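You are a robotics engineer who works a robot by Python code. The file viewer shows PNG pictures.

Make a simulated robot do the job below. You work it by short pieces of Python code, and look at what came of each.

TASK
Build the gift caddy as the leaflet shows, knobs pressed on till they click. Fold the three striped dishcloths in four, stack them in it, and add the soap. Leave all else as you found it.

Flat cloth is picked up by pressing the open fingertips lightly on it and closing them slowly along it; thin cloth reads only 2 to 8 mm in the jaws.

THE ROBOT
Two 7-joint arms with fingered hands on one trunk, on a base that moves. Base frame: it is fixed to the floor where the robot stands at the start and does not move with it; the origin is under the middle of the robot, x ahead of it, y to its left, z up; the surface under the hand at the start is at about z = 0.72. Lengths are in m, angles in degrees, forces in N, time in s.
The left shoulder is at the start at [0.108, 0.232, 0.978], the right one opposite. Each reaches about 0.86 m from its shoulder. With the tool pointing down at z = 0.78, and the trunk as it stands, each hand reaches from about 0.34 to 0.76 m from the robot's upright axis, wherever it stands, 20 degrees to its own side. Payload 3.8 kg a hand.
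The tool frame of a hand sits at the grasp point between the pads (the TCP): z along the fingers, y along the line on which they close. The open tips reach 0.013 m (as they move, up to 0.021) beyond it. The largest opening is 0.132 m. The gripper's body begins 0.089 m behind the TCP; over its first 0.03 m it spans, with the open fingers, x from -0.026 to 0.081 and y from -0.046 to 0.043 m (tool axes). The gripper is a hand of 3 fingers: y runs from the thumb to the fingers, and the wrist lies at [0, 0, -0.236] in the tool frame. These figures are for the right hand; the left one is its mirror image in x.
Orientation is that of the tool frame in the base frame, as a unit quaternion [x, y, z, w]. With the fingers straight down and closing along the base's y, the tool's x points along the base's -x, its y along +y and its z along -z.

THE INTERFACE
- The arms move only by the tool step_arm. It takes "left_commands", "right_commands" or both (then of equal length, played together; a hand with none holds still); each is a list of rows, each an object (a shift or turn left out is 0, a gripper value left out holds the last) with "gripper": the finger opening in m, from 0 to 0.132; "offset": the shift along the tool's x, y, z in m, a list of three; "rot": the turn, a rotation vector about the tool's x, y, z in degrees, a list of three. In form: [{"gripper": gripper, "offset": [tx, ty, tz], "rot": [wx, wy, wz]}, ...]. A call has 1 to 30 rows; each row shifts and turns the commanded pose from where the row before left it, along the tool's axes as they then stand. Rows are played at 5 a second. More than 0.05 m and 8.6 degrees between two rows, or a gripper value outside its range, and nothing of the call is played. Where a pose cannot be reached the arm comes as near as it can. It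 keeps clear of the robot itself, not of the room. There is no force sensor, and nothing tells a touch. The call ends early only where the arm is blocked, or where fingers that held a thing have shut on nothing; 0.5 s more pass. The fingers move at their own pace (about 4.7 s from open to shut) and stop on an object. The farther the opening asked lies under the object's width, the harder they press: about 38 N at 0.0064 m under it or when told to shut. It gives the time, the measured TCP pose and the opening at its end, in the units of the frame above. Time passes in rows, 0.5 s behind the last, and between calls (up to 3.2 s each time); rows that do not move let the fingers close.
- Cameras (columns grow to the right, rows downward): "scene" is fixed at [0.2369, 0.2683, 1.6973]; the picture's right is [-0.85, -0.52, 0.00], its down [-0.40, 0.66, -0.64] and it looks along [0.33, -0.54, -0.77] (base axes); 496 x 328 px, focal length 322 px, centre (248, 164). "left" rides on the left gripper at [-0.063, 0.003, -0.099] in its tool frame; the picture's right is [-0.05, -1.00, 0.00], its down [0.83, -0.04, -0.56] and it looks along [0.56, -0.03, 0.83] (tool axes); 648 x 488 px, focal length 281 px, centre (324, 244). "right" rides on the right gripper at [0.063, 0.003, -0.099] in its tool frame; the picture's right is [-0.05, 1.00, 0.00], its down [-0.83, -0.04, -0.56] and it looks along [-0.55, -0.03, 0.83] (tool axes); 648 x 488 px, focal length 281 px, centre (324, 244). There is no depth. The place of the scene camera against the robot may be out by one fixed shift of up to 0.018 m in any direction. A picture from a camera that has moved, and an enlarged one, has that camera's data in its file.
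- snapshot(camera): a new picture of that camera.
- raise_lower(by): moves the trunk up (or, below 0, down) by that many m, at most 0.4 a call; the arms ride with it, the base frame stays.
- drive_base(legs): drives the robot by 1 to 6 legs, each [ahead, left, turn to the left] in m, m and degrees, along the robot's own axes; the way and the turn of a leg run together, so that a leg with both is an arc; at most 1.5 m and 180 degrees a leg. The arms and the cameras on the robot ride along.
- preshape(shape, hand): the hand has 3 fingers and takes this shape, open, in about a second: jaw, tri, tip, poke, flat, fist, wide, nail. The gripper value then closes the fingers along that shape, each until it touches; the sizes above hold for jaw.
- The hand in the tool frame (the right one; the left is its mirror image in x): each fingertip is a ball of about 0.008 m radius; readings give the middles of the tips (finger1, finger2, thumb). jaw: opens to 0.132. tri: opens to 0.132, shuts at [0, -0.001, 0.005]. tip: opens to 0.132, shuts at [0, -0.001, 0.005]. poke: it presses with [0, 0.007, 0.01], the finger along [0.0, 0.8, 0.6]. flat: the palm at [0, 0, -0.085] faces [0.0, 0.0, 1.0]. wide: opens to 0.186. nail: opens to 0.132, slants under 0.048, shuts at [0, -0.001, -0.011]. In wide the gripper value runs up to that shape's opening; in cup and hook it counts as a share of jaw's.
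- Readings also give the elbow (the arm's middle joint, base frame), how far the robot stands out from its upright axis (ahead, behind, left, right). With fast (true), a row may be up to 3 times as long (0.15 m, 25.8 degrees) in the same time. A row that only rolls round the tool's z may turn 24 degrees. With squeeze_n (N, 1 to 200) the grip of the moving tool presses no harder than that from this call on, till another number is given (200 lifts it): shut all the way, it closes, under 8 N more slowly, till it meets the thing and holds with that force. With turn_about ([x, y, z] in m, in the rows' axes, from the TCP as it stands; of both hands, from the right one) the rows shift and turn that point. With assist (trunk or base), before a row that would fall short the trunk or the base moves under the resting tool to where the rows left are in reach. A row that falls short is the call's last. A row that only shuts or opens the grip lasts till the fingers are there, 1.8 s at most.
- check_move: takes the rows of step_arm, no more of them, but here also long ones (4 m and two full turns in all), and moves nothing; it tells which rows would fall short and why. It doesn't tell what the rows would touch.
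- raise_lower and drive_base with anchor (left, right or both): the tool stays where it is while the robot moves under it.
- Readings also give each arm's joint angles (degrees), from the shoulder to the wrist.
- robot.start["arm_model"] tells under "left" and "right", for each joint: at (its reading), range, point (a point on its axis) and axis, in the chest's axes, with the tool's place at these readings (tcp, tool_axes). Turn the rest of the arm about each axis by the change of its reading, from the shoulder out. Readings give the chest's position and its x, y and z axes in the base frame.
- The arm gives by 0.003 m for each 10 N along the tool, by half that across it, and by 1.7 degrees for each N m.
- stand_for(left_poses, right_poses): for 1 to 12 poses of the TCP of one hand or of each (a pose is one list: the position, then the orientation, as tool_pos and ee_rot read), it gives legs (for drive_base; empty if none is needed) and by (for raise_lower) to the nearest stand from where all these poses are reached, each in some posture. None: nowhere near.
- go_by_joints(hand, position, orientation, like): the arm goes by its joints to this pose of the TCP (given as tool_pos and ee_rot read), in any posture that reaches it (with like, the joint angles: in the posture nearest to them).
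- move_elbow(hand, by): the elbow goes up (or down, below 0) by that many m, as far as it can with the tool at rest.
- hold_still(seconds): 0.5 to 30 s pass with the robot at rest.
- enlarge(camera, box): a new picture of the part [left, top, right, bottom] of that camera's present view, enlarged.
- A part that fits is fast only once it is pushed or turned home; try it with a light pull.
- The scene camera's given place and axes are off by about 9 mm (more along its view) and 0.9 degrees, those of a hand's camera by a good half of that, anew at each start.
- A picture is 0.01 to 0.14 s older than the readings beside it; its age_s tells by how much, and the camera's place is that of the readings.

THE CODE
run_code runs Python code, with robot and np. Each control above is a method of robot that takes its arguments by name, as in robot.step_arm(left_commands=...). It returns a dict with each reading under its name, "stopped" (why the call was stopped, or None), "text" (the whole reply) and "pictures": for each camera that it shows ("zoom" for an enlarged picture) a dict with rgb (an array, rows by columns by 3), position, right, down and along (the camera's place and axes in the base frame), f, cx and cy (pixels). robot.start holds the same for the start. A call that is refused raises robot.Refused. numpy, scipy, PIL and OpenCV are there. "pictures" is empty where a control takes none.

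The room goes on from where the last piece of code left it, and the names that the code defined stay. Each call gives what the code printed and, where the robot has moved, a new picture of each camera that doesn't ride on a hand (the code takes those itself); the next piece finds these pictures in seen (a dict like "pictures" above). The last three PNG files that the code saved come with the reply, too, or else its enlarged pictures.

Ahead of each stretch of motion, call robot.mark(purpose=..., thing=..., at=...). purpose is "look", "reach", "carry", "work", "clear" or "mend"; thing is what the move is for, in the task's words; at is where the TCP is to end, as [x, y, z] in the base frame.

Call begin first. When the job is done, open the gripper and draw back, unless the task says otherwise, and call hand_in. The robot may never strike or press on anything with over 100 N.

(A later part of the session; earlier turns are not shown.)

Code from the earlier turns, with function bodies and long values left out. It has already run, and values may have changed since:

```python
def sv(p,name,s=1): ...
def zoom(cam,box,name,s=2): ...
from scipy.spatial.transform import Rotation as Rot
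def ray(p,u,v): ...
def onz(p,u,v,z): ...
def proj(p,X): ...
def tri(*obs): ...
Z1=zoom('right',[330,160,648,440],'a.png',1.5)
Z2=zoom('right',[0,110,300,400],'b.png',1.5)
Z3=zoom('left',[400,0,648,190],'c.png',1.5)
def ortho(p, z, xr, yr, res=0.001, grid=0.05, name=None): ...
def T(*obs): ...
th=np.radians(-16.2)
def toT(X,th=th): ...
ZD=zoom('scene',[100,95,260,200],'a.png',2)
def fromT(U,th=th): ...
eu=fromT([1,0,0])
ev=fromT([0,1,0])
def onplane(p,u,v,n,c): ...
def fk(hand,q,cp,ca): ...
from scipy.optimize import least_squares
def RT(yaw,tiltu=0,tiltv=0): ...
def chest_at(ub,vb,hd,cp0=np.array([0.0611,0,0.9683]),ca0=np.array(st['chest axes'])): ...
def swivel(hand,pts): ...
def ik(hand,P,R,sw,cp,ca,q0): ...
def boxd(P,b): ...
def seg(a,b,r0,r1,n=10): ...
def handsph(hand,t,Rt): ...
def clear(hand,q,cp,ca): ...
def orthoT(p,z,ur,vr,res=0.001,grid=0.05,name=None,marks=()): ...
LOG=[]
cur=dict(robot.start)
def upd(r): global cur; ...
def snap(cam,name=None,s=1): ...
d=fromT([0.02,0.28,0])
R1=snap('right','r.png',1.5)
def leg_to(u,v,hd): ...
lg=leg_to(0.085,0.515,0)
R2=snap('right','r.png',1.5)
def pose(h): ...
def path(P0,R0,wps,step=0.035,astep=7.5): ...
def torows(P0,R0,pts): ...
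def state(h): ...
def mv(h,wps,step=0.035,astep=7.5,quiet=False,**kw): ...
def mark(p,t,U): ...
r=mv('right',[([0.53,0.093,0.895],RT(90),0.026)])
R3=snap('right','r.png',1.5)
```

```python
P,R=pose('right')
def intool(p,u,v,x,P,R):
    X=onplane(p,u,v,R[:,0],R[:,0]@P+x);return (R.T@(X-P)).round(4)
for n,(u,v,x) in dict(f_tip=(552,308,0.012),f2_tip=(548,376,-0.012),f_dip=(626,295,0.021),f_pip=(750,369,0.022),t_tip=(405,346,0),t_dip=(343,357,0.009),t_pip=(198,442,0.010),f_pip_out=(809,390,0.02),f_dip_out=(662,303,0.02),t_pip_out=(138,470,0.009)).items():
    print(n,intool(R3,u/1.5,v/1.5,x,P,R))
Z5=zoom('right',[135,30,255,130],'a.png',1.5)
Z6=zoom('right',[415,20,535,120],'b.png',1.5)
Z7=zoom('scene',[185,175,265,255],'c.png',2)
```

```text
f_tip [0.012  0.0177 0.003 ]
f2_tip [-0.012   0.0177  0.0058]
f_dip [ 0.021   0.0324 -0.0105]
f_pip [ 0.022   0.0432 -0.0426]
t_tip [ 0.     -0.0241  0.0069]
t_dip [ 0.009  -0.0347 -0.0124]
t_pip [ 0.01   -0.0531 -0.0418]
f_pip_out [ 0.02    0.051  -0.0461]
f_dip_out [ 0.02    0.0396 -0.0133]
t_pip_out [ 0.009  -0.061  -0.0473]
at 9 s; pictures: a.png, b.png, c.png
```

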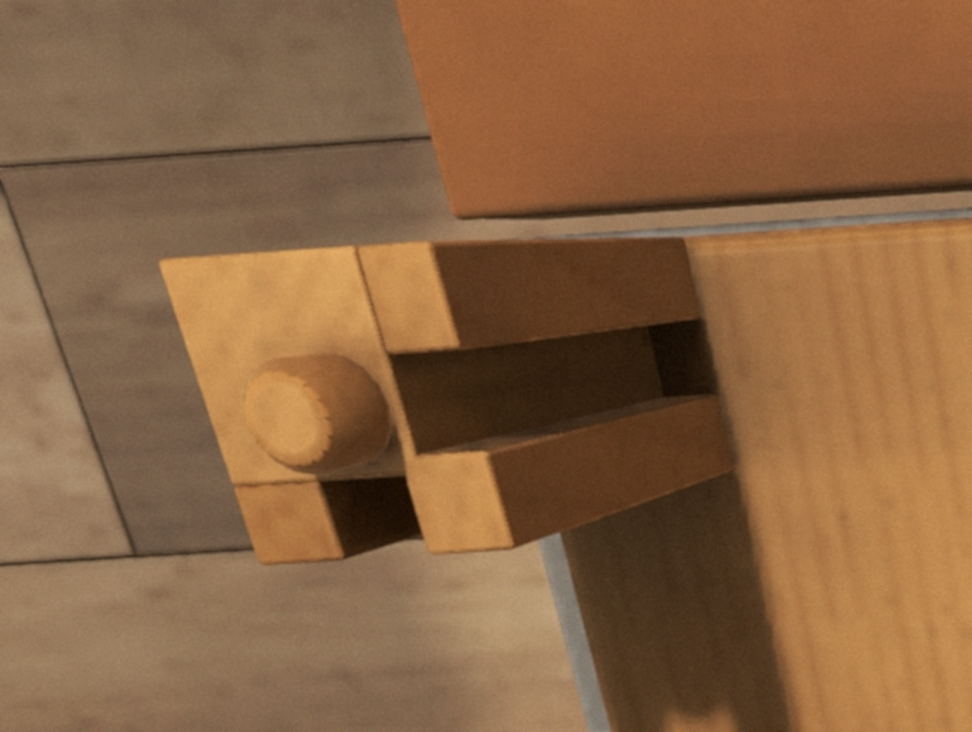

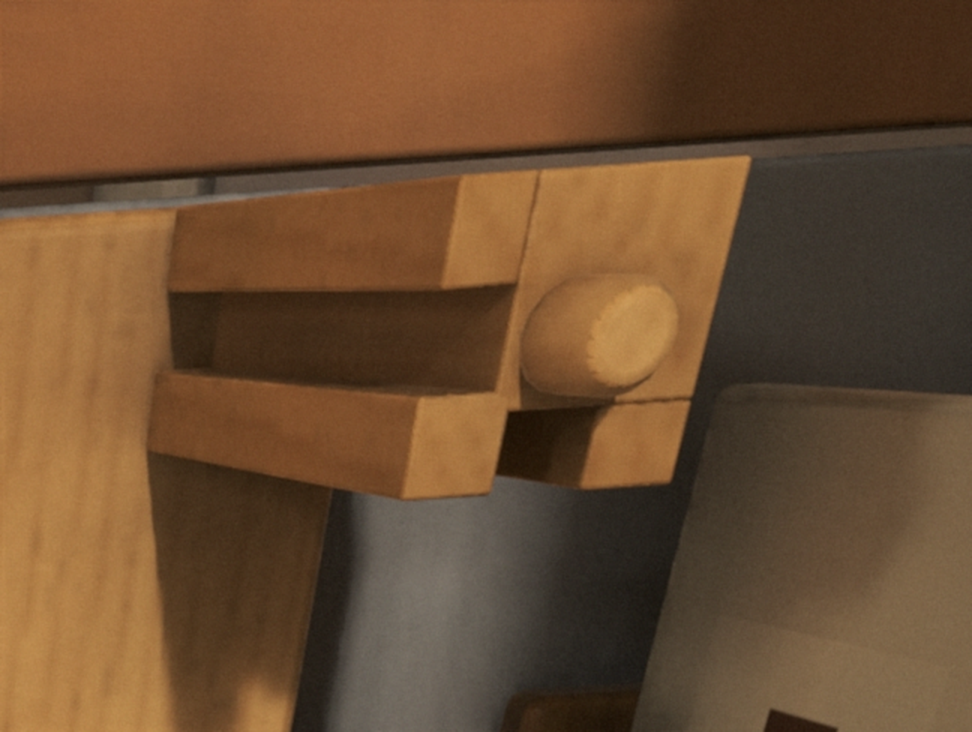

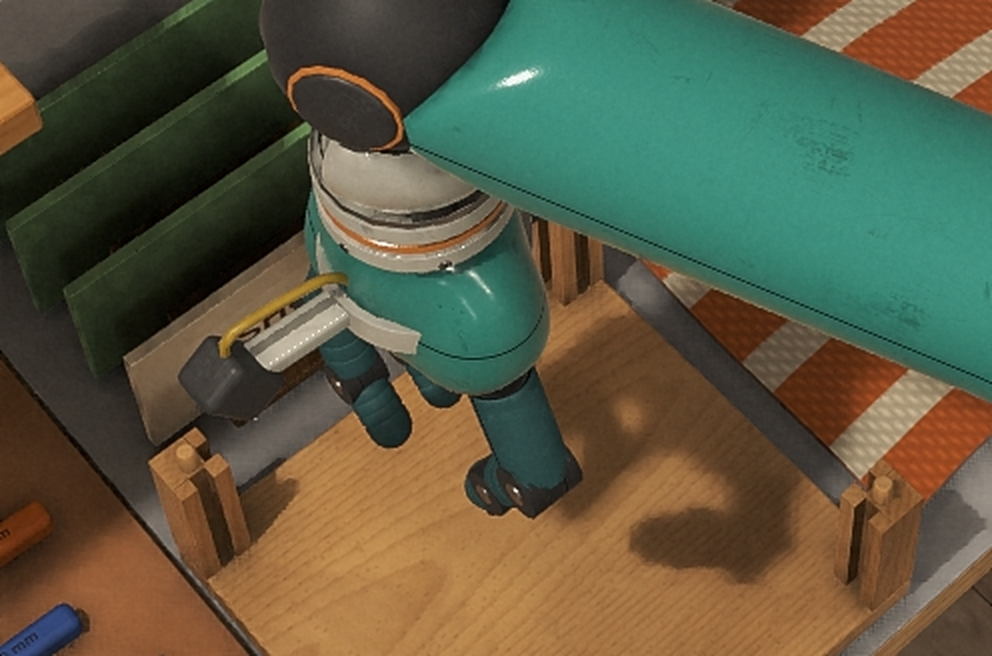

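```python
def pz(p,pts,z,s=1.5): 
    return np.array([toT(onz(p,u/s,v/s,z)) for u,v in pts])[:,:2]
zt=0.797
A=pz(Z5,[(160,261),(431,241),(460,348),(388,352),(416,454),(487,450),(513,546),(429,552),(407,477),(319,481),(343,557),(261,562)],zt);print(A)
B=pz(Z6,[(751,156),(461,176),(442,289),(516,284),(499,392),(418,396),(402,498),(490,494),(510,411),(596,406),(582,488),(671,483)],zt);print(B)
# vertical edges -> heights
print(toT(onplane(Z5,734/1.5,472/1.5,eu,A[6,0])),toT(onplane(Z6,148/1.5,451/1.5,eu,B[6,0])))
print(T((Z5,288,415,1.5),(Z3,322,335,1.5)),T((Z5,288,415,1.5),(R1,544,295,1.5)),T((Z5,288,415,1.5),(R2,308,287,1.5)))
print(T((Z6,634,333,1.5),(R1,470,514,1.5)),T((Z6,634,333,1.5),(R2,381,516,1.5)))
print(pz(R3,[(858,115),(964,107),(878,422),(946,419),(805,428)],0.80))
```

```text
[[0.4298 0.1556]
 [0.4522 0.1558]
 [0.4522 0.1484]
 [0.4461 0.1484]
 [0.446  0.141 ]
 [0.4521 0.141 ]
 [0.4521 0.1336]
 [0.4447 0.1335]
 [0.4447 0.1393]
 [0.4371 0.1394]
 [0.4371 0.1336]
 [0.4299 0.1335]]
[[0.6391 0.1563]
 [0.617  0.1562]
 [0.6172 0.1489]
 [0.623  0.1489]
 [0.6235 0.1415]
 [0.617  0.1415]
 [0.6173 0.1342]
 [0.6246 0.1341]
 [0.6248 0.1401]
 [0.6317 0.1401]
 [0.6322 0.1341]
 [0.6395 0.1341]]
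[0.4521 0.1326 0.7303] [0.6173 0.1331 0.7286]
(array([0.4719, 0.0177, 0.8151]), [0.0043, 0.0043]) (array([0.4692, 0.0146, 0.8174]), [0.0006, 0.0006]) (array([0.4679, 0.0155, 0.8148]), [0.0001, 0.0001])
(array([ 0.638 , -0.0345,  0.8199]), [0.0014, 0.0014]) (array([ 0.6393, -0.0322,  0.819 ]), [0.0015, 0.0015])
[[ 0.6788  0.1371]
 [ 0.7191  0.1377]
 [ 0.761  -0.0275]
 [ 0.8008 -0.0271]
 [ 0.7186 -0.0302]]
at 9 s; pictures: none, as the robot has not moved
```

```python
Z8=zoom('scene',[160,140,243,195],'a.png',2)
P,R=pose('right');W=P-0.236*R[:,2]
print(proj(Z8,W)*2)
for U in ([0.441,0.1447,0.812],[0.628,0.1452,0.812],[0.441,-0.042,0.812]): print(proj(Z7,fromT(U))*2)
print(proj(Z7,P+R@np.array([0.063,0.003,-0.099]))*2,proj(Z7,P+R@np.array([0.012,0.02,0.005]))*2)
```

```text
[605.00018256 432.35173367]
[504.25293388 818.97300327]
[181.86621425 451.45725538]
[893.86670304 482.68040352]
[247.7982623  393.52482962] [378.76638029 422.51813014]
at 9 s; pictures: a.png
```

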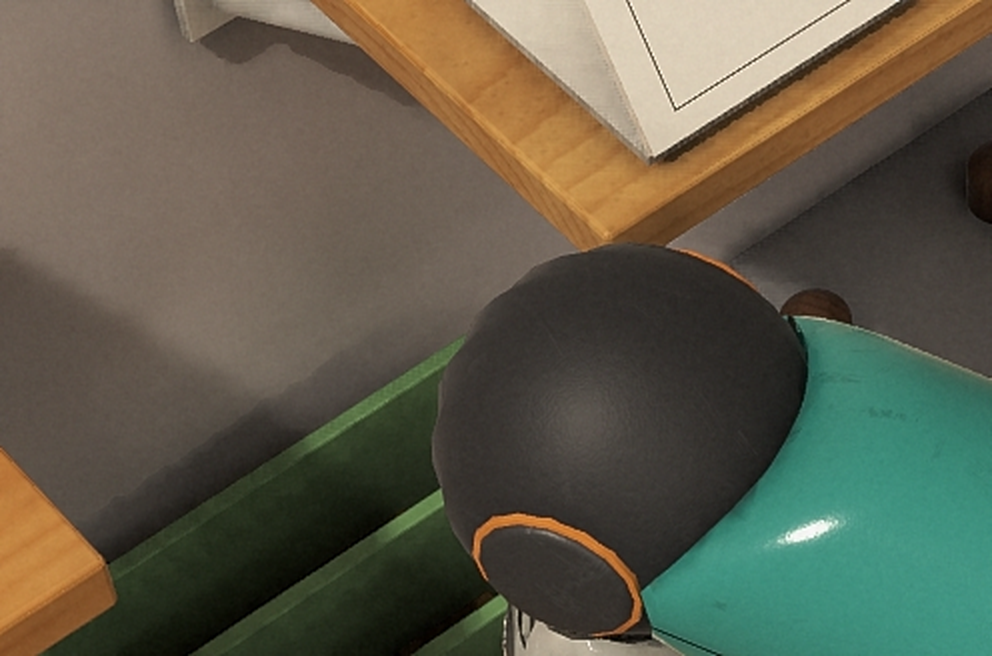

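```python
def pre(h,wps,sw=None):
    cp,ca=cur['chest position'],cur['chest axes'];q=np.array(cur[h+'_joint angles'])
    if sw is None: sw=swivel(h,fk(h,q,cp,ca)[2])
    P0,R0=pose(h);worst=(9,)
    for P,R,g in path(P0,R0,[(fromT(w[0]),)+tuple(w[1:]) for w in wps],0.04,12):
        q,e,es=ik(h,P,R,sw,cp,ca,q);c=clear(h,q,cp,ca)[0]
        if e>0.1 or abs(es)>3: print('  ik',toT(P),round(e,2),round(es),q.round(0))
        if c[0]<worst[0]: worst=c+(toT(P),)
    print('worst',worst,'end q',q.round(0))
W=[([0.62,0.093,0.865],RT(90),0.018),([0.70,0.093,0.845],RT(90),0.018),([0.7215,0.093,0.825],RT(90),0.018)]
pre('right',W)
r=mv('right',W)
R4=snap('right','r.png',1.5);Z8=zoom('scene',[140,130,264,212],'a.png',2)
```

```text
worst (0.02, 'fore', 'shelfR', array([0.7  , 0.093, 0.845])) end q [119.  75. -72.  59.  95. -98.  11.]
t=10.5 right T [0.7214 0.0945 0.8245] x [-0.002  1.     0.005] z [-0.006  0.005 -1.   ] w 0.0182 
   q [129.6, 75.3, -93.2, 58.3, 106.2, -91.3, 9.7] sw 77 elb [0.4252 0.0704 1.048 ] chest z 0.9678 [(0.022, 'fore', 'shelfR'), (0.027, 'wrist', 'shelfL')]
at 10 s; pictures: scene, r.png, a.png
```

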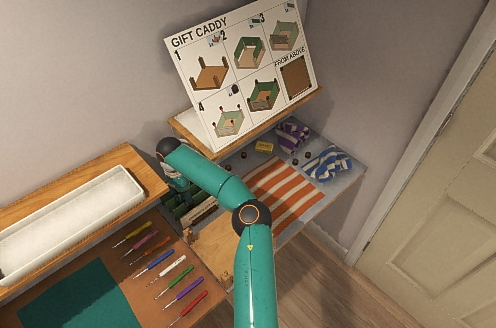

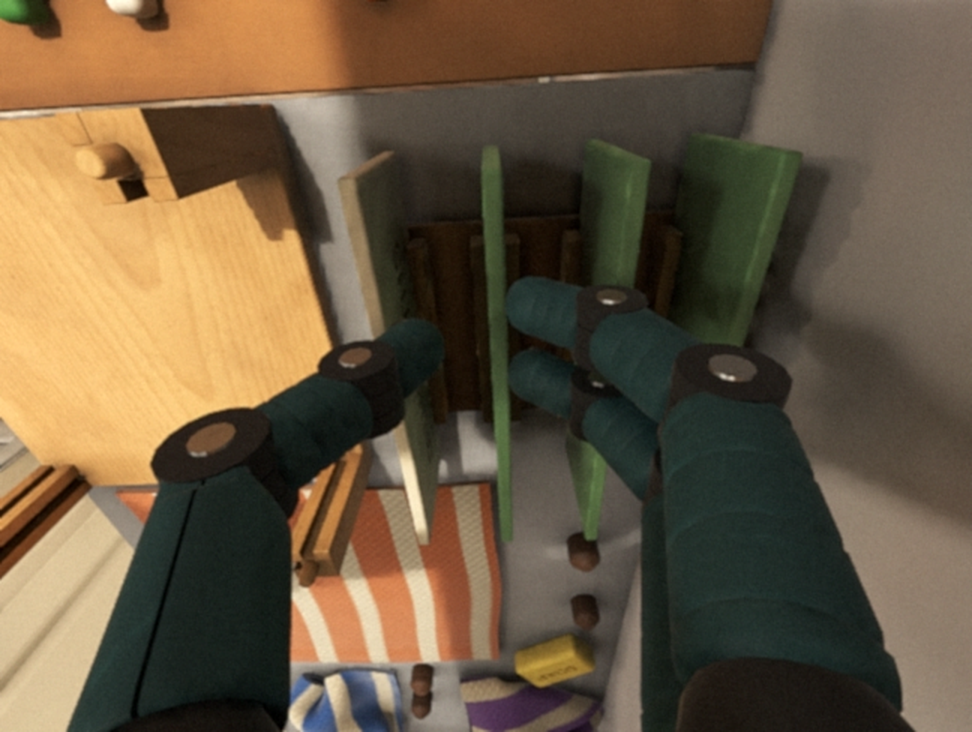

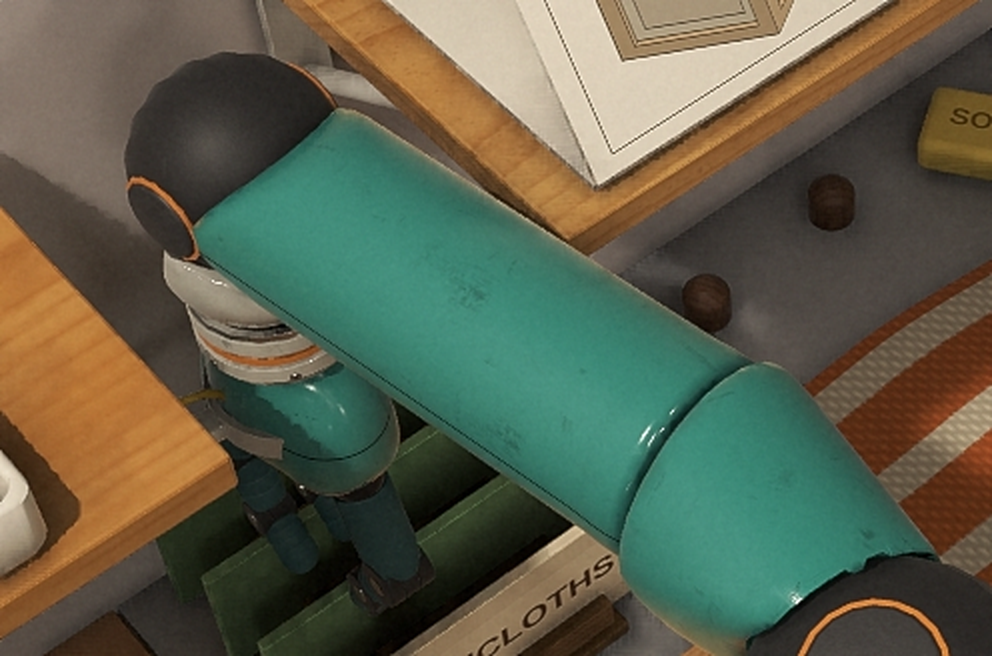

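```python
print(cur['right_fingertips'])
Z9=zoom('right',[250,170,394,278],'a.png',1.5)
Z10=zoom('right',[210,70,410,200],'b.png',1.5)
Z11=zoom('right',[260,290,420,410],'c.png',1.5)
P,R=pose('right')
print(proj(Z9,P+np.array(cur['right_fingertips'])@R.T)*1.5)
```

```text
[[0.0118, 0.0168, 0.0051], [-0.0121, 0.0171, 0.0052], [-0.0002, -0.0183, 0.0039]]
[[773.36003687 230.1189869 ]
 [767.84153162 553.55676452]
 [216.97228926 436.09275556]]
at 10 s; pictures: a.png, b.png, c.png
```

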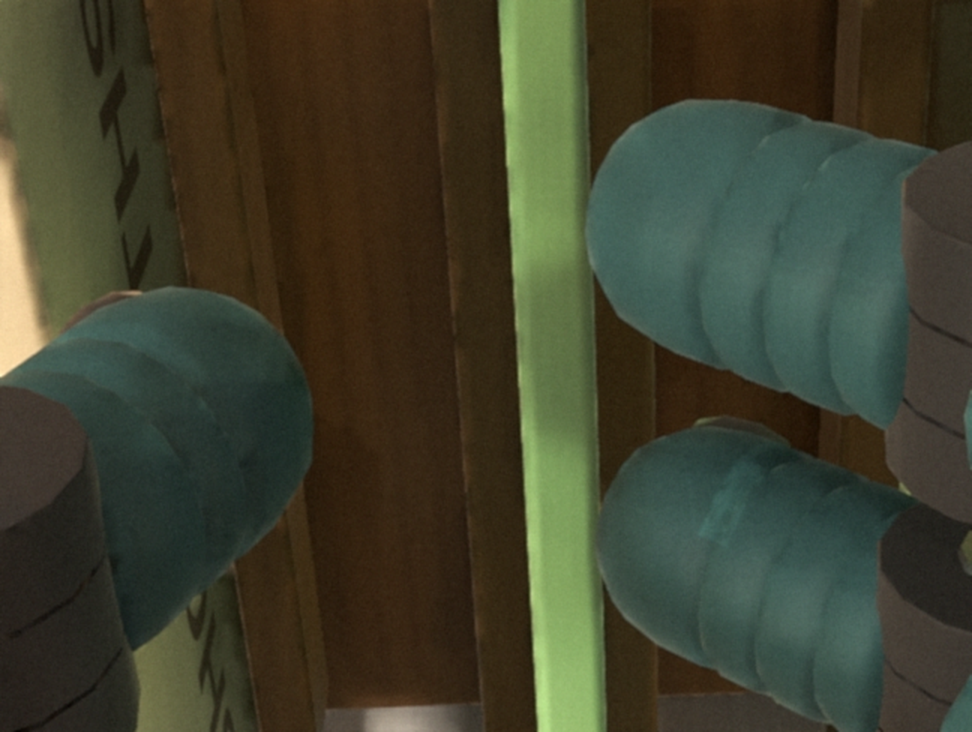

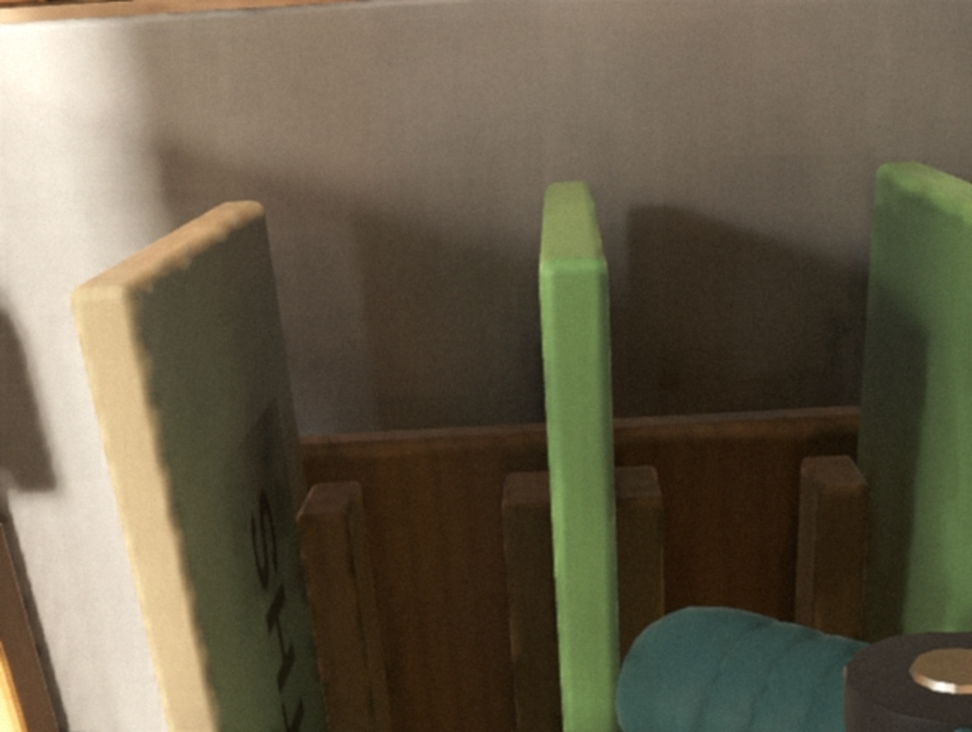

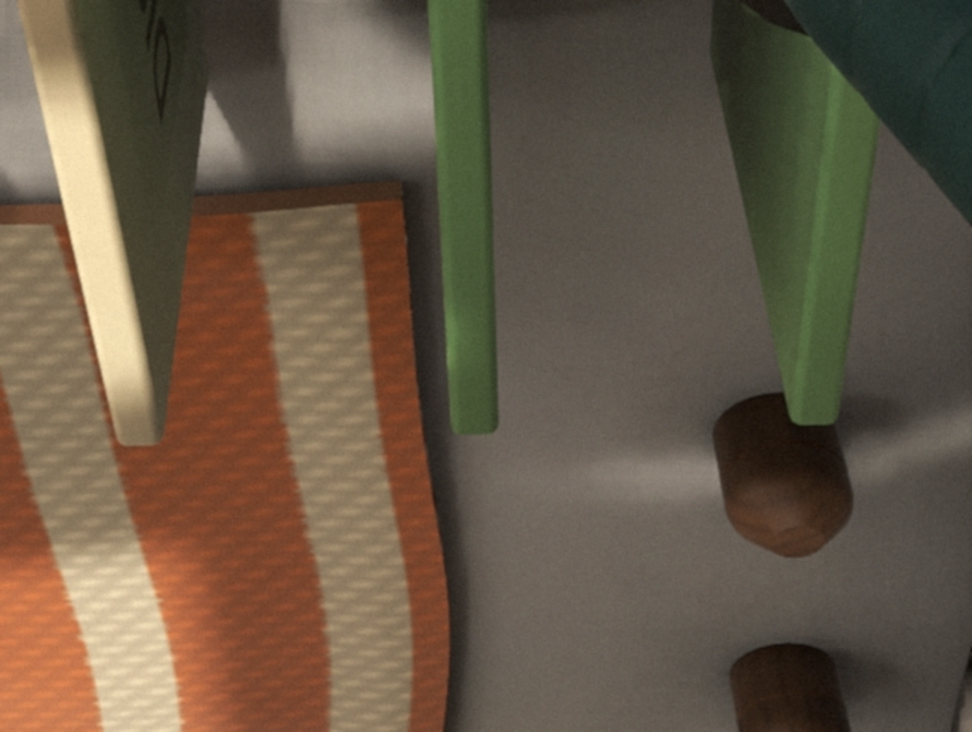

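```python
CAL={'right':np.zeros(6),'left':np.zeros(6)}
def camR(p): 
    M=np.array([p['right'],p['down'],p['along']]).T
    return M
def adj(p,x,w=None):
    """x: mount error in camera axes (t, rotvec); w: world error"""
    M=camR(p);q=dict(p);M2=M@Rot.from_rotvec(x[3:]).as_matrix();pos=np.array(p['position'])+M@x[:3]
    if w is not None: M2=Rot.from_rotvec(w[3:]).as_matrix()@M2;pos=pos+w[:3]
    q['position']=pos;q['right'],q['down'],q['along']=M2.T;return q
OBS=[ # view id, picture, u,v,scale,point,sigma(px shown)
(0,Z1,925,297,1.5,'pFL',4),(1,R1,544,295,1.5,'pFL',2),(2,R2,308,287,1.5,'pFL',2),(3,Z5,288,415,1.5,'pFL',4),
(1,R1,470,514,1.5,'pBL',2),(2,R2,381,516,1.5,'pBL',2),(3,Z6,634,333,1.5,'pBL',4),(4,R4,88,161,1.5,'pBL',2),
(0,Z1,467,200,1.5,'pFR',3),(1,R1,165,213,1.5,'pFR',2),(3,R3,358,463,1.5,'pFR',2),
(0,Z1,284,528,1.5,'pBR',3),(4,R4,306,578,1.5,'pBR',2),
(3,Z6,751,156,1.5,'cBL',3),(4,R4,141,108,1.5,'cBL',2),(3,Z6,671,483,1.5,'cBL2',3),(4,R4,178,198,1.5,'cBL2',2),
(3,R3,855,114,1.5,'lTL',2),(4,Z10,103,290,1.5,'lTL',4),(3,R3,960,107,1.5,'g1TL',2),(4,Z10,573,262,1.5,'g1TL',4),
(4,Z11,138,444,1.5,'lTR',4),(0,Z1,248,571,1.5,'lTR',3),(4,Z11,474,433,1.5,'g1TR',4),(0,Z1,224,612,1.5,'g1TR',3),(3,R3,806,428,1.5,'g1TR',3),
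(4,Z11,815,424,1.5,'g2TR',4),(3,R3,877,423,1.5,'g2TR',2),(0,Z1,203,650,1.5,'g2TR',3),
(4,Z11,403,185,1.5,'clBL',4),(0,Z1,163,483,1.5,'clBL',3),(4,R4,500,660,1.5,'clBR',2),(0,Z2,433,530,1.5,'clBR',3),(3,R3,438,585,1.5,'clFR',2),(0,Z2,403,89,1.5,'clFR',3),(0,Z1,327,108,1.5,'clFL',3),(3,R3,406,412,1.5,'clFL',3),(4,R4,117,492,1.5,'clFL',3)]
names=sorted({o[5] for o in OBS})
X0={n:tri(*[(o[1],o[2]/o[4],o[3]/o[4]) for o in OBS if o[5]==n])[0] for n in names}
P4,R4t=pose('right');tips4=P4+np.array(cur['right_fingertips'])@R4t.T
def res(x):
    c=x[:6];w=x[6:36].reshape(5,6);X=dict(zip(names,x[36:].reshape(-1,3)));o=[]
    for vi,p,u,v,s,n,sg in OBS: o+=list((proj(adj(p,c,w[vi]),X[n])*s-[u,v])/sg)
    for tp,uv in zip(tips4,[(712,225),(715,543),(190,415)]): o+=list((proj(adj(Z9,c),tp)*1.5-uv)/12)
    o+=list(c[:3]/0.004)+list(c[3:]/0.007)
    o+=list((w[:,:3]/0.002).ravel())+list((w[:,3:]/0.005).ravel())
    pg=[X[k][2] for k in('pFL','pBL','pFR','pBR')];o+=list((pg-np.mean(pg))/0.0007)
    pg=[X[k][2] for k in('lTL','g1TL','lTR','g1TR','g2TR')];o+=list((pg-np.mean(pg))/0.0007)
    pg=[X[k][2] for k in('clBL','clBR','clFL','clFR')];o+=list((pg-np.mean(pg))/0.001)
    return np.array(o)
s=least_squares(res,np.r_[np.zeros(36),np.concatenate([X0[n] for n in names])],x_scale=0.01)
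print(s.cost,s.x[:3].round(4),np.degrees(s.x[3:6]).round(2));print(np.c_[s.x[6:36].reshape(5,6)[:,:3]*1000,np.degrees(s.x[6:36].reshape(5,6)[:,3:])].round(1))
for n,X in zip(names,s.x[36:].reshape(-1,3)): print(n,toT(X))
CAL['right']=s.x[:6].copy()
print('cam in tool',R4t.T@(adj(R4,CAL['right'])['position']-P4))
```

```text
13.457018539490617 [ 0.0024  0.0018 -0.0043] [0.36 0.21 0.21]
[[ 1.1  0.5  1.5  0.2  0.1 -0. ]
 [-1.6 -0.4 -1.2  0.   0.  -0.1]
 [ 0.1 -0.1 -0.4  0.   0.  -0.1]
 [-0.2  0.2  0.8  0.   0.1  0.1]
 [ 0.6 -0.2 -0.6  0.  -0.   0. ]]
cBL [0.6414 0.1583 0.804 ]
cBL2 [0.6413 0.1365 0.8046]
clBL [ 0.7186 -0.0653  0.7286]
clBR [ 0.7172 -0.3272  0.7293]
clFL [ 0.4566 -0.0633  0.7288]
clFR [ 0.454  -0.3238  0.729 ]
g1TL [0.7284 0.1386 0.7983]
g1TR [ 0.7286 -0.0319  0.7985]
g2TR [ 0.7705 -0.0315  0.7988]
lTL [0.687  0.1384 0.7981]
lTR [ 0.6871 -0.0315  0.7988]
pBL [0.6303 0.1478 0.8141]
pBR [ 0.6309 -0.0348  0.8131]
pFL [0.4448 0.147  0.8133]
pFR [ 0.4453 -0.0376  0.8129]
cam in tool [ 0.06288969  0.00557143 -0.10325431]
at 10 s; pictures: none, as the robot has not moved
```

```python
_snap=snap
def snap(cam,name=None,s=1):
    p=_snap(cam,name,s); return adj(p,CAL[cam]) if cam in CAL else p
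_zoom=zoom
def zoom(cam,box,name,s=1.5):
    p=_zoom(cam,box,name,s); return adj(p,CAL[cam]) if cam in CAL else p
r=mv('right',[([0.7275,0.093,0.810],RT(90),0.018),([0.7275,0.093,0.792],RT(90),0.018)])
R5=snap('right','r.png',1.5);Z9=zoom('right',[250,170,394,278],'a.png',1.5)
```

```text
t=11.3 right T [0.7283 0.0925 0.7923] x [-0.002  1.    -0.001] z [ 0.002 -0.001 -1.   ] w 0.0182 
   q [125.8, 74.3, -92.8, 57.9, 105.5, -87.5, 9.5] sw 75 elb [0.43   0.0719 1.033 ] chest z 0.9678 [(0.023, 'fore', 'shelfR'), (0.028, 'wrist', 'shelfR')]
at 11 s; pictures: scene, r.png, a.png
```

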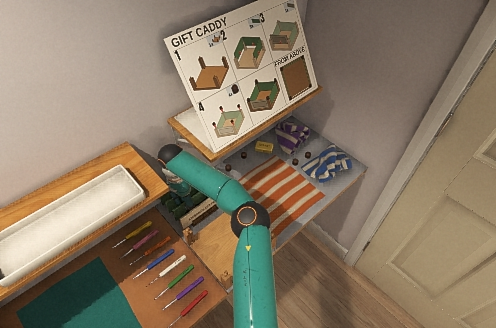

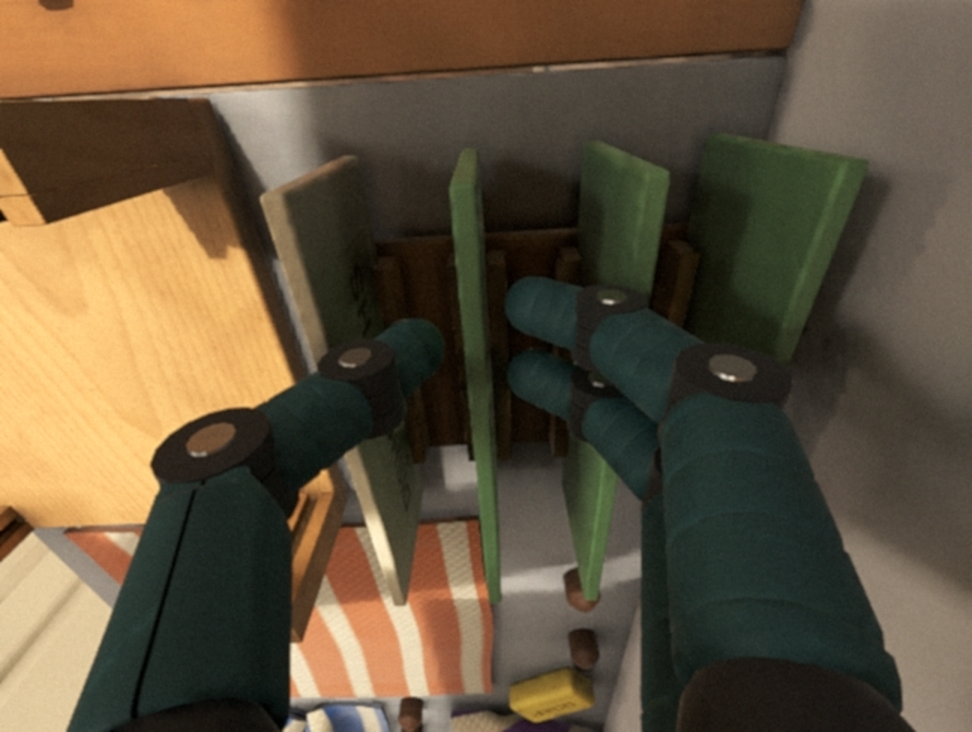

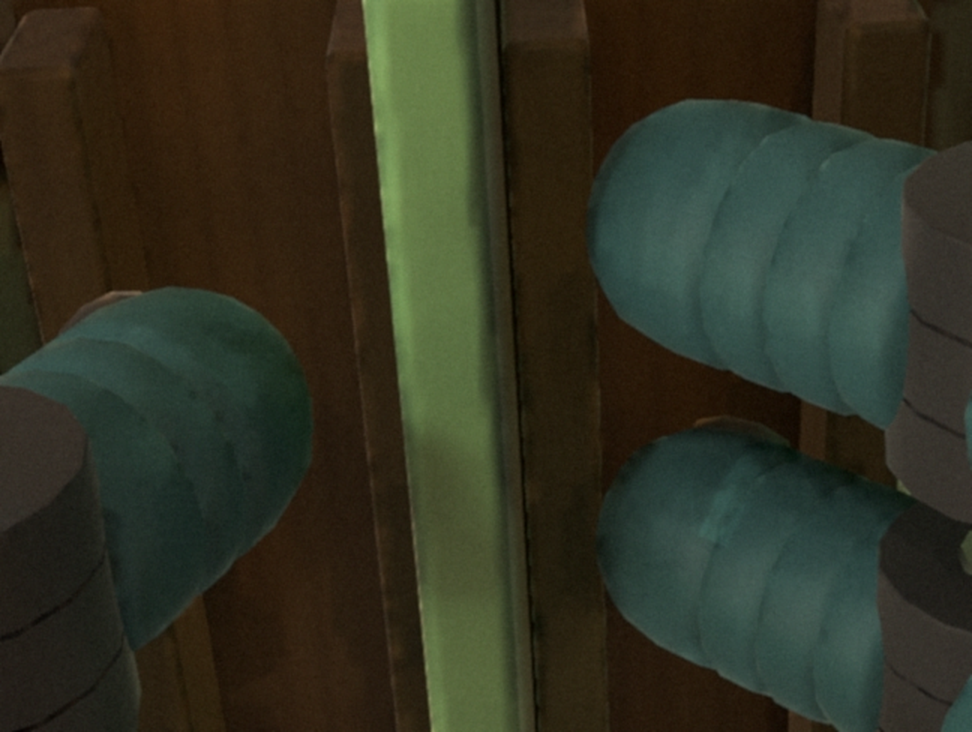

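```python
for z in (0.796,0.798,0.80,0.802): print(z,pz(R5,[(271,198),(462,183),(659,174),(857,161),(400,604),(494,601),(589,598)],z).tolist())
P,R=pose('right')
r=upd(robot.step_arm(right_commands=[dict(gripper=0.0)],squeeze_n=25));state('right')
Z9=zoom('right',[250,170,394,278],'a.png',1.5);R6=snap('right','r.png',1.5)
```

```text
0.796 [[0.685, 0.1376], [0.7278, 0.1384], [0.7707, 0.138], [0.8128, 0.1384], [0.6854, -0.0356], [0.7277, -0.0356], [0.7699, -0.0356]]
0.798 [[0.686, 0.1379], [0.7279, 0.1388], [0.77, 0.1384], [0.8112, 0.1387], [0.6864, -0.0317], [0.7278, -0.0317], [0.7692, -0.0317]]
0.8 [[0.6869, 0.1383], [0.728, 0.1391], [0.7692, 0.1387], [0.8096, 0.1391], [0.6874, -0.0279], [0.7279, -0.0279], [0.7685, -0.0279]]
0.802 [[0.6879, 0.1386], [0.7281, 0.1395], [0.7685, 0.1391], [0.808, 0.1394], [0.6883, -0.024], [0.728, -0.024], [0.7677, -0.024]]
t=12.5 right T [0.7284 0.0923 0.7926] x [0.001 1.    0.   ] z [ 0.003  0.    -1.   ] w 0.0025 
   q [125.9, 74.4, -92.8, 58.0, 105.5, -87.5, 9.5] sw 75 elb [0.4291 0.0715 1.033 ] chest z 0.9678 [(0.023, 'fore', 'shelfR'), (0.028, 'wrist', 'shelfR')]
at 13 s; pictures: scene, a.png, r.png
```

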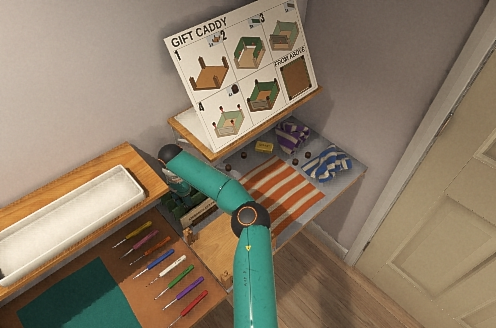

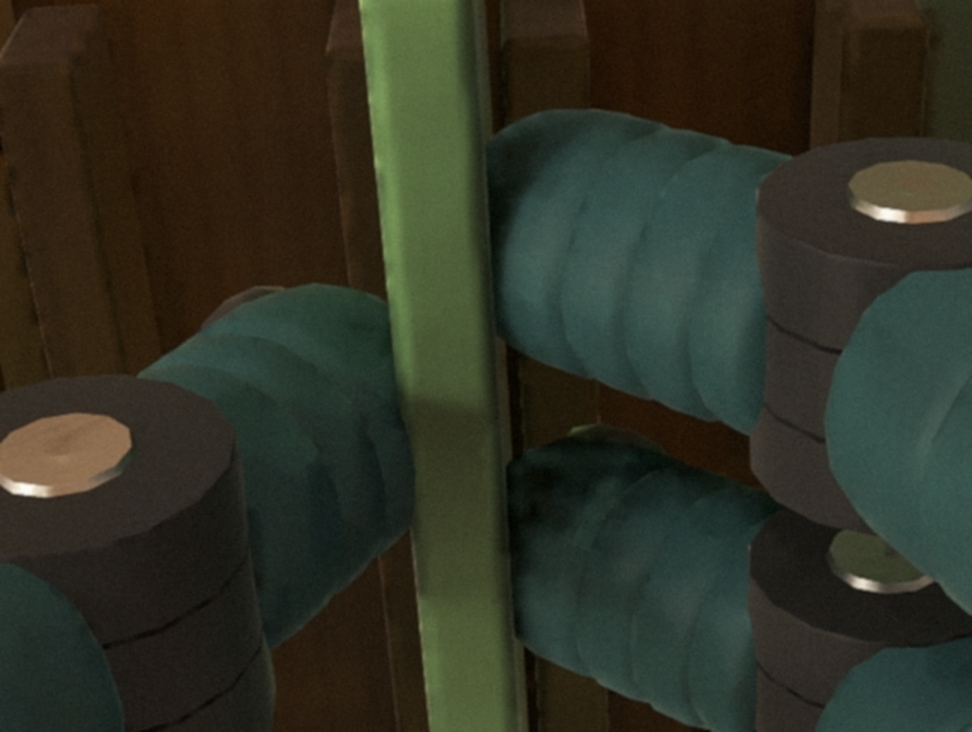

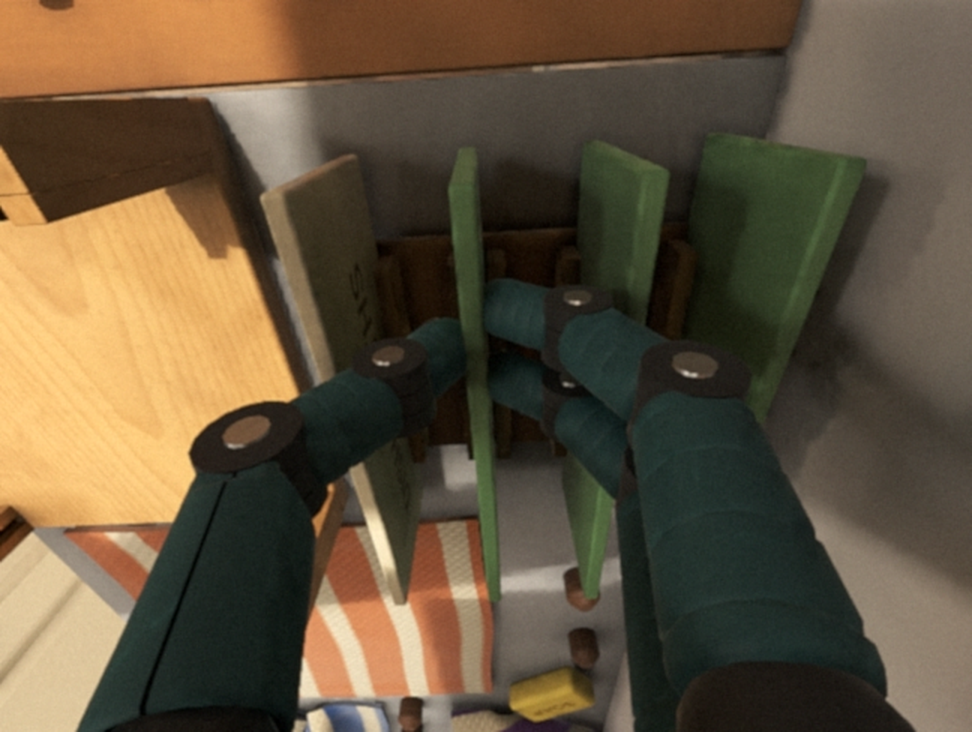

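```python
print([toT(onplane(ZD,u/2,v/2,ev,0.018)) for u,v in [(487,280),(553,303)]])
mark('carry','green panel',[0.6305,0.095,0.793])
W=[([0.728,0.0925,0.815],RT(90),None,0.015),([0.712,0.0925,0.845],RT(90),None),([0.703,0.0925,0.873],RT(90),None),([0.6305,0.0945,0.874],RT(90),None)]
pre('right',W)
r=mv('right',W,step=0.025)
R7=snap('right','r.png',1.5);Za=zoom('right',[260,70,368,151],'a.png');Zb=zoom('right',[275,300,399,420],'b.png')
```

```text
[array([0.8085, 0.018 , 0.9806]), array([0.7443, 0.018 , 1.0144])]
worst (0.012, 'cam', 'strut0.17', array([0.703 , 0.0925, 0.873 ])) end q [ 153.   91. -114.   85.  111.  -91.   19.]
t=14.8 right T [0.6289 0.0948 0.8733] x [ 0.001  1.    -0.002] z [ 0.006 -0.002 -1.   ] w 0.0028 
   q [134.6, 93.2, -89.3, 86.2, 105.3, -96.4, 21.7] sw 84 elb [0.343  0.0121 1.0679] chest z 0.9692 [(0.026, 'wrist', 'shelfL'), (0.028, 'wrist', 'shelfR')]
at 15 s; pictures: scene, r.png, a.png, b.png
```

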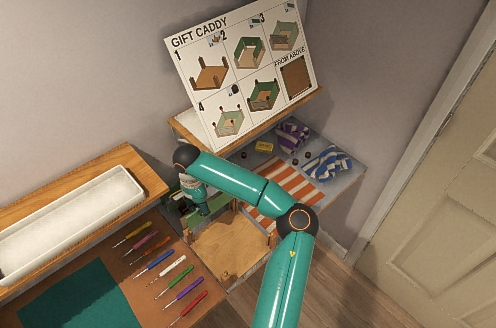

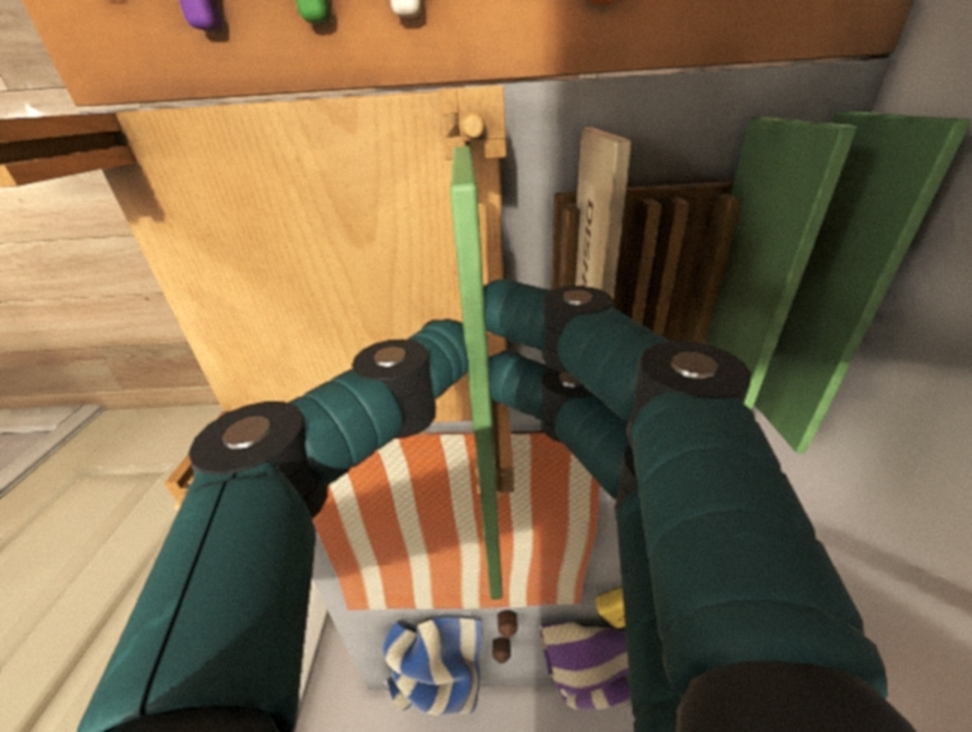

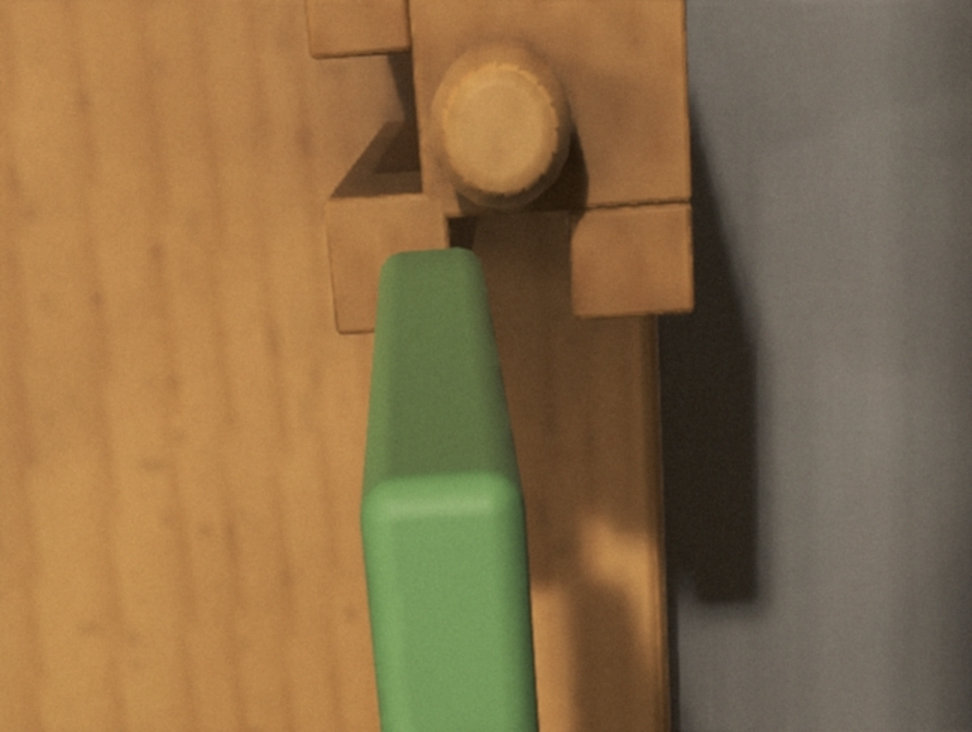

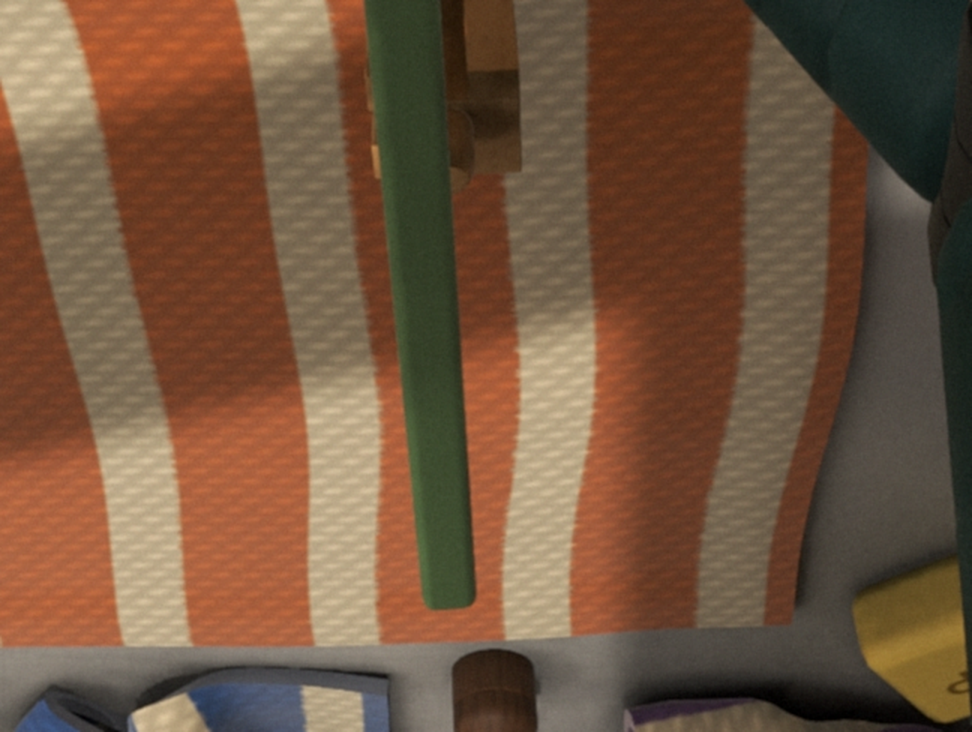

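```python
def pz(p,pts,z,s=1.5): 
    X=np.array([onz(p,u/s,v/s,z) for u,v in pts]);c,s_=np.cos(th),np.sin(th)
    return np.stack([c*X[:,0]+s_*X[:,1],-s_*X[:,0]+c*X[:,1]],1).round(5)
P,R=pose('right')
print('near post',pz(Za,[(447,216),(570,211),(573,316),(693,311),(338,332),(327,198),(311,57),(409,51),(690,202)],0.804))
print('far post',pz(Zb,[(467,70),(519,68),(521,171),(374,175),(367,70)],0.804))
print('panel bottom near',pz(Za,[(382,252),(478,247)],P[2]-0.060))
print('panel top near',pz(Za,[(362,490),(523,483)],P[2]+0.0054))
print('panel top far',pz(Zb,[(423,609),(476,606)],P[2]+0.0054))
print('panel top mid',pz(Zb,[(366,0),(440,0)],P[2]+0.0054))
print('FL post',pz(R7,[(4,188),(13,186)],0.804))
```

```text
near post [[0.62676 0.14219]
 [0.6342  0.14206]
 [0.63407 0.13632]
 [0.64148 0.1362 ]
 [0.61951 0.13621]
 [0.61962 0.14353]
 [0.61946 0.15085]
 [0.62523 0.15084]
 [0.64146 0.14215]]
far post [[ 0.6343  -0.02725]
 [ 0.64176 -0.0273 ]
 [ 0.64169 -0.0494 ]
 [ 0.61955 -0.04891]
 [ 0.61997 -0.02636]]
panel bottom near [[0.62325 0.1414 ]
 [0.62879 0.14136]]
panel top near [[0.62607 0.14034]
 [0.6319  0.14026]]
panel top far [[ 0.62661 -0.02983]
 [ 0.63235 -0.02962]]
panel top mid [[0.62643 0.06116]
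 [0.63226 0.0608 ]]
FL post [[0.45054 0.13568]
 [0.4544  0.13618]]
at 15 s; pictures: none, as the robot has not moved
```

```python
RZ=Rot.from_euler('z',th).as_matrix()
def rel(h,d,rv=(0,0,0),about=None,g=None,step=0.02,**kw):
    """d: shift in table axes, rv: rotation vector (deg) in table axes about point 'about' (table coords; default TCP)"""
    P,R=pose(h);Q=Rot.from_rotvec(RZ@np.radians(rv)).as_matrix()
    A=P if about is None else fromT(about)
    P1=A+Q@(P-A)+fromT(d);rows=torows(P,R,path(P,R,[(P1,Q@R,g)],step))
    r=upd(robot.step_arm(**{h+'_commands':rows},**kw));state(h);return r
rel('right',[0.0015,0,-0.0055],[0,-2.6,-0.13])
Za=zoom('right',[260,70,368,151],'a.png');Zb=zoom('right',[275,300,399,420],'b.png')
```

```text
t=15.4 right T [0.6308 0.0952 0.8674] x [-0.002  1.     0.001] z [ 0.048  0.001 -0.999] w 0.0028 
   q [133.8, 94.7, -89.0, 89.0, 104.4, -93.2, 22.5] sw 84 elb [0.3362 0.0079 1.0659] chest z 0.9692 [(0.024, 'wrist', 'shelfL'), (0.03, 'wrist', 'shelfR')]
at 15 s; pictures: scene, a.png, b.png
```

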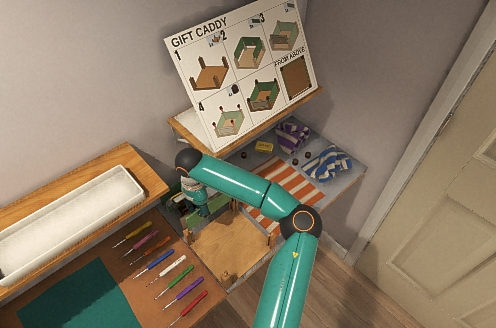

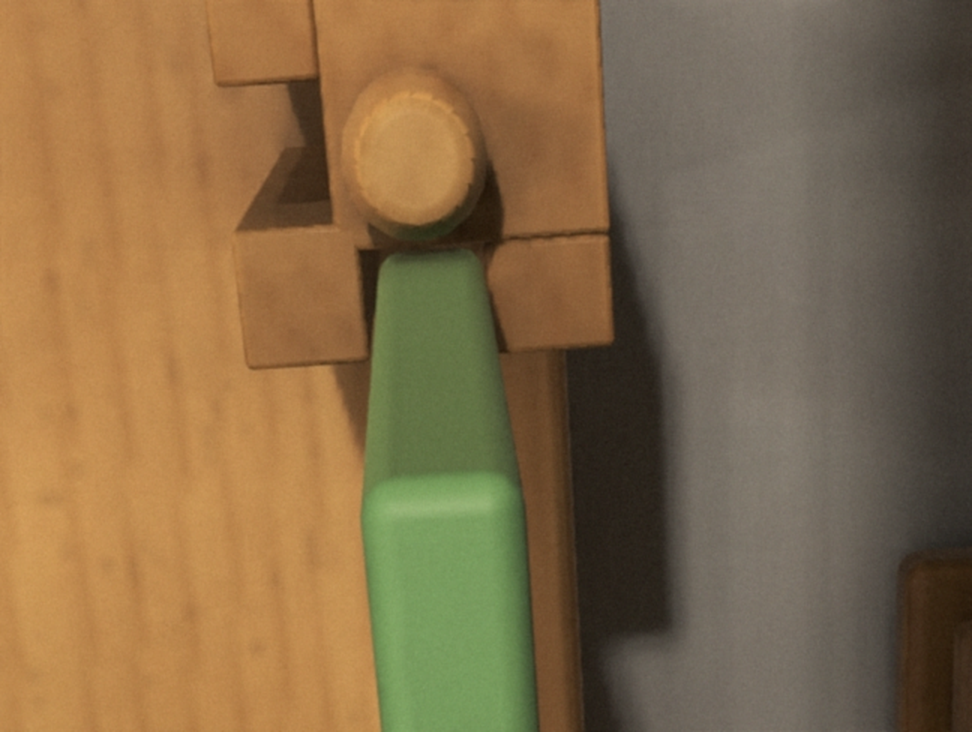

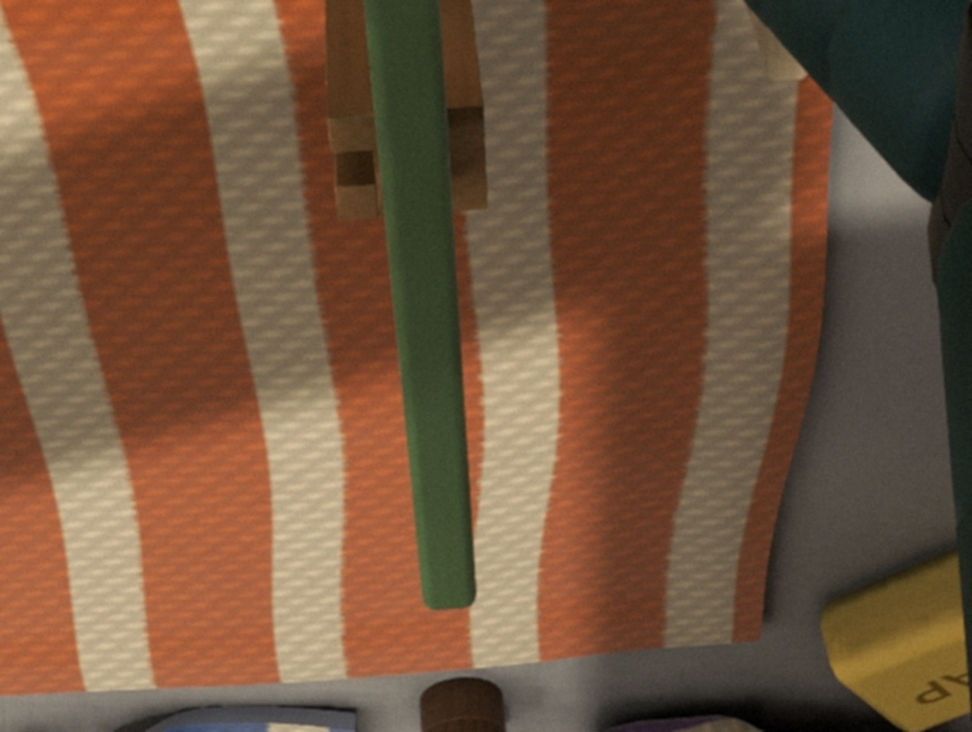

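```python
def relseq(h,ds,g=None,**kw):
    P,R=pose(h);pts=[];Q=P.copy()
    for d in ds: Q=Q+fromT(d);pts.append((Q.copy(),R,g))
    r=upd(robot.step_arm(**{h+'_commands':torows(P,R,pts)},**kw));state(h);return r
relseq('right',[[-0.0005,-0.001,-0.0005],[0,0,-0.002],[0,0,-0.003],[0,0,-0.004],[0,0,-0.005]])
Za=zoom('right',[260,70,368,151],'a.png');Zb=zoom('right',[275,300,399,420],'b.png')
```

```text
t=16.8 right T [0.6307 0.0935 0.8528] x [-0.  1. -0.] z [ 0.05  -0.    -0.999] w 0.0031 
   q [132.0, 95.1, -89.3, 89.8, 104.0, -91.2, 22.5] sw 82 elb [0.3347 0.0057 1.0619] chest z 0.9692 [(0.027, 'wrist', 'shelfL'), (0.028, 'wrist', 'shelfR')]
at 17 s; pictures: scene, a.png, b.png
```

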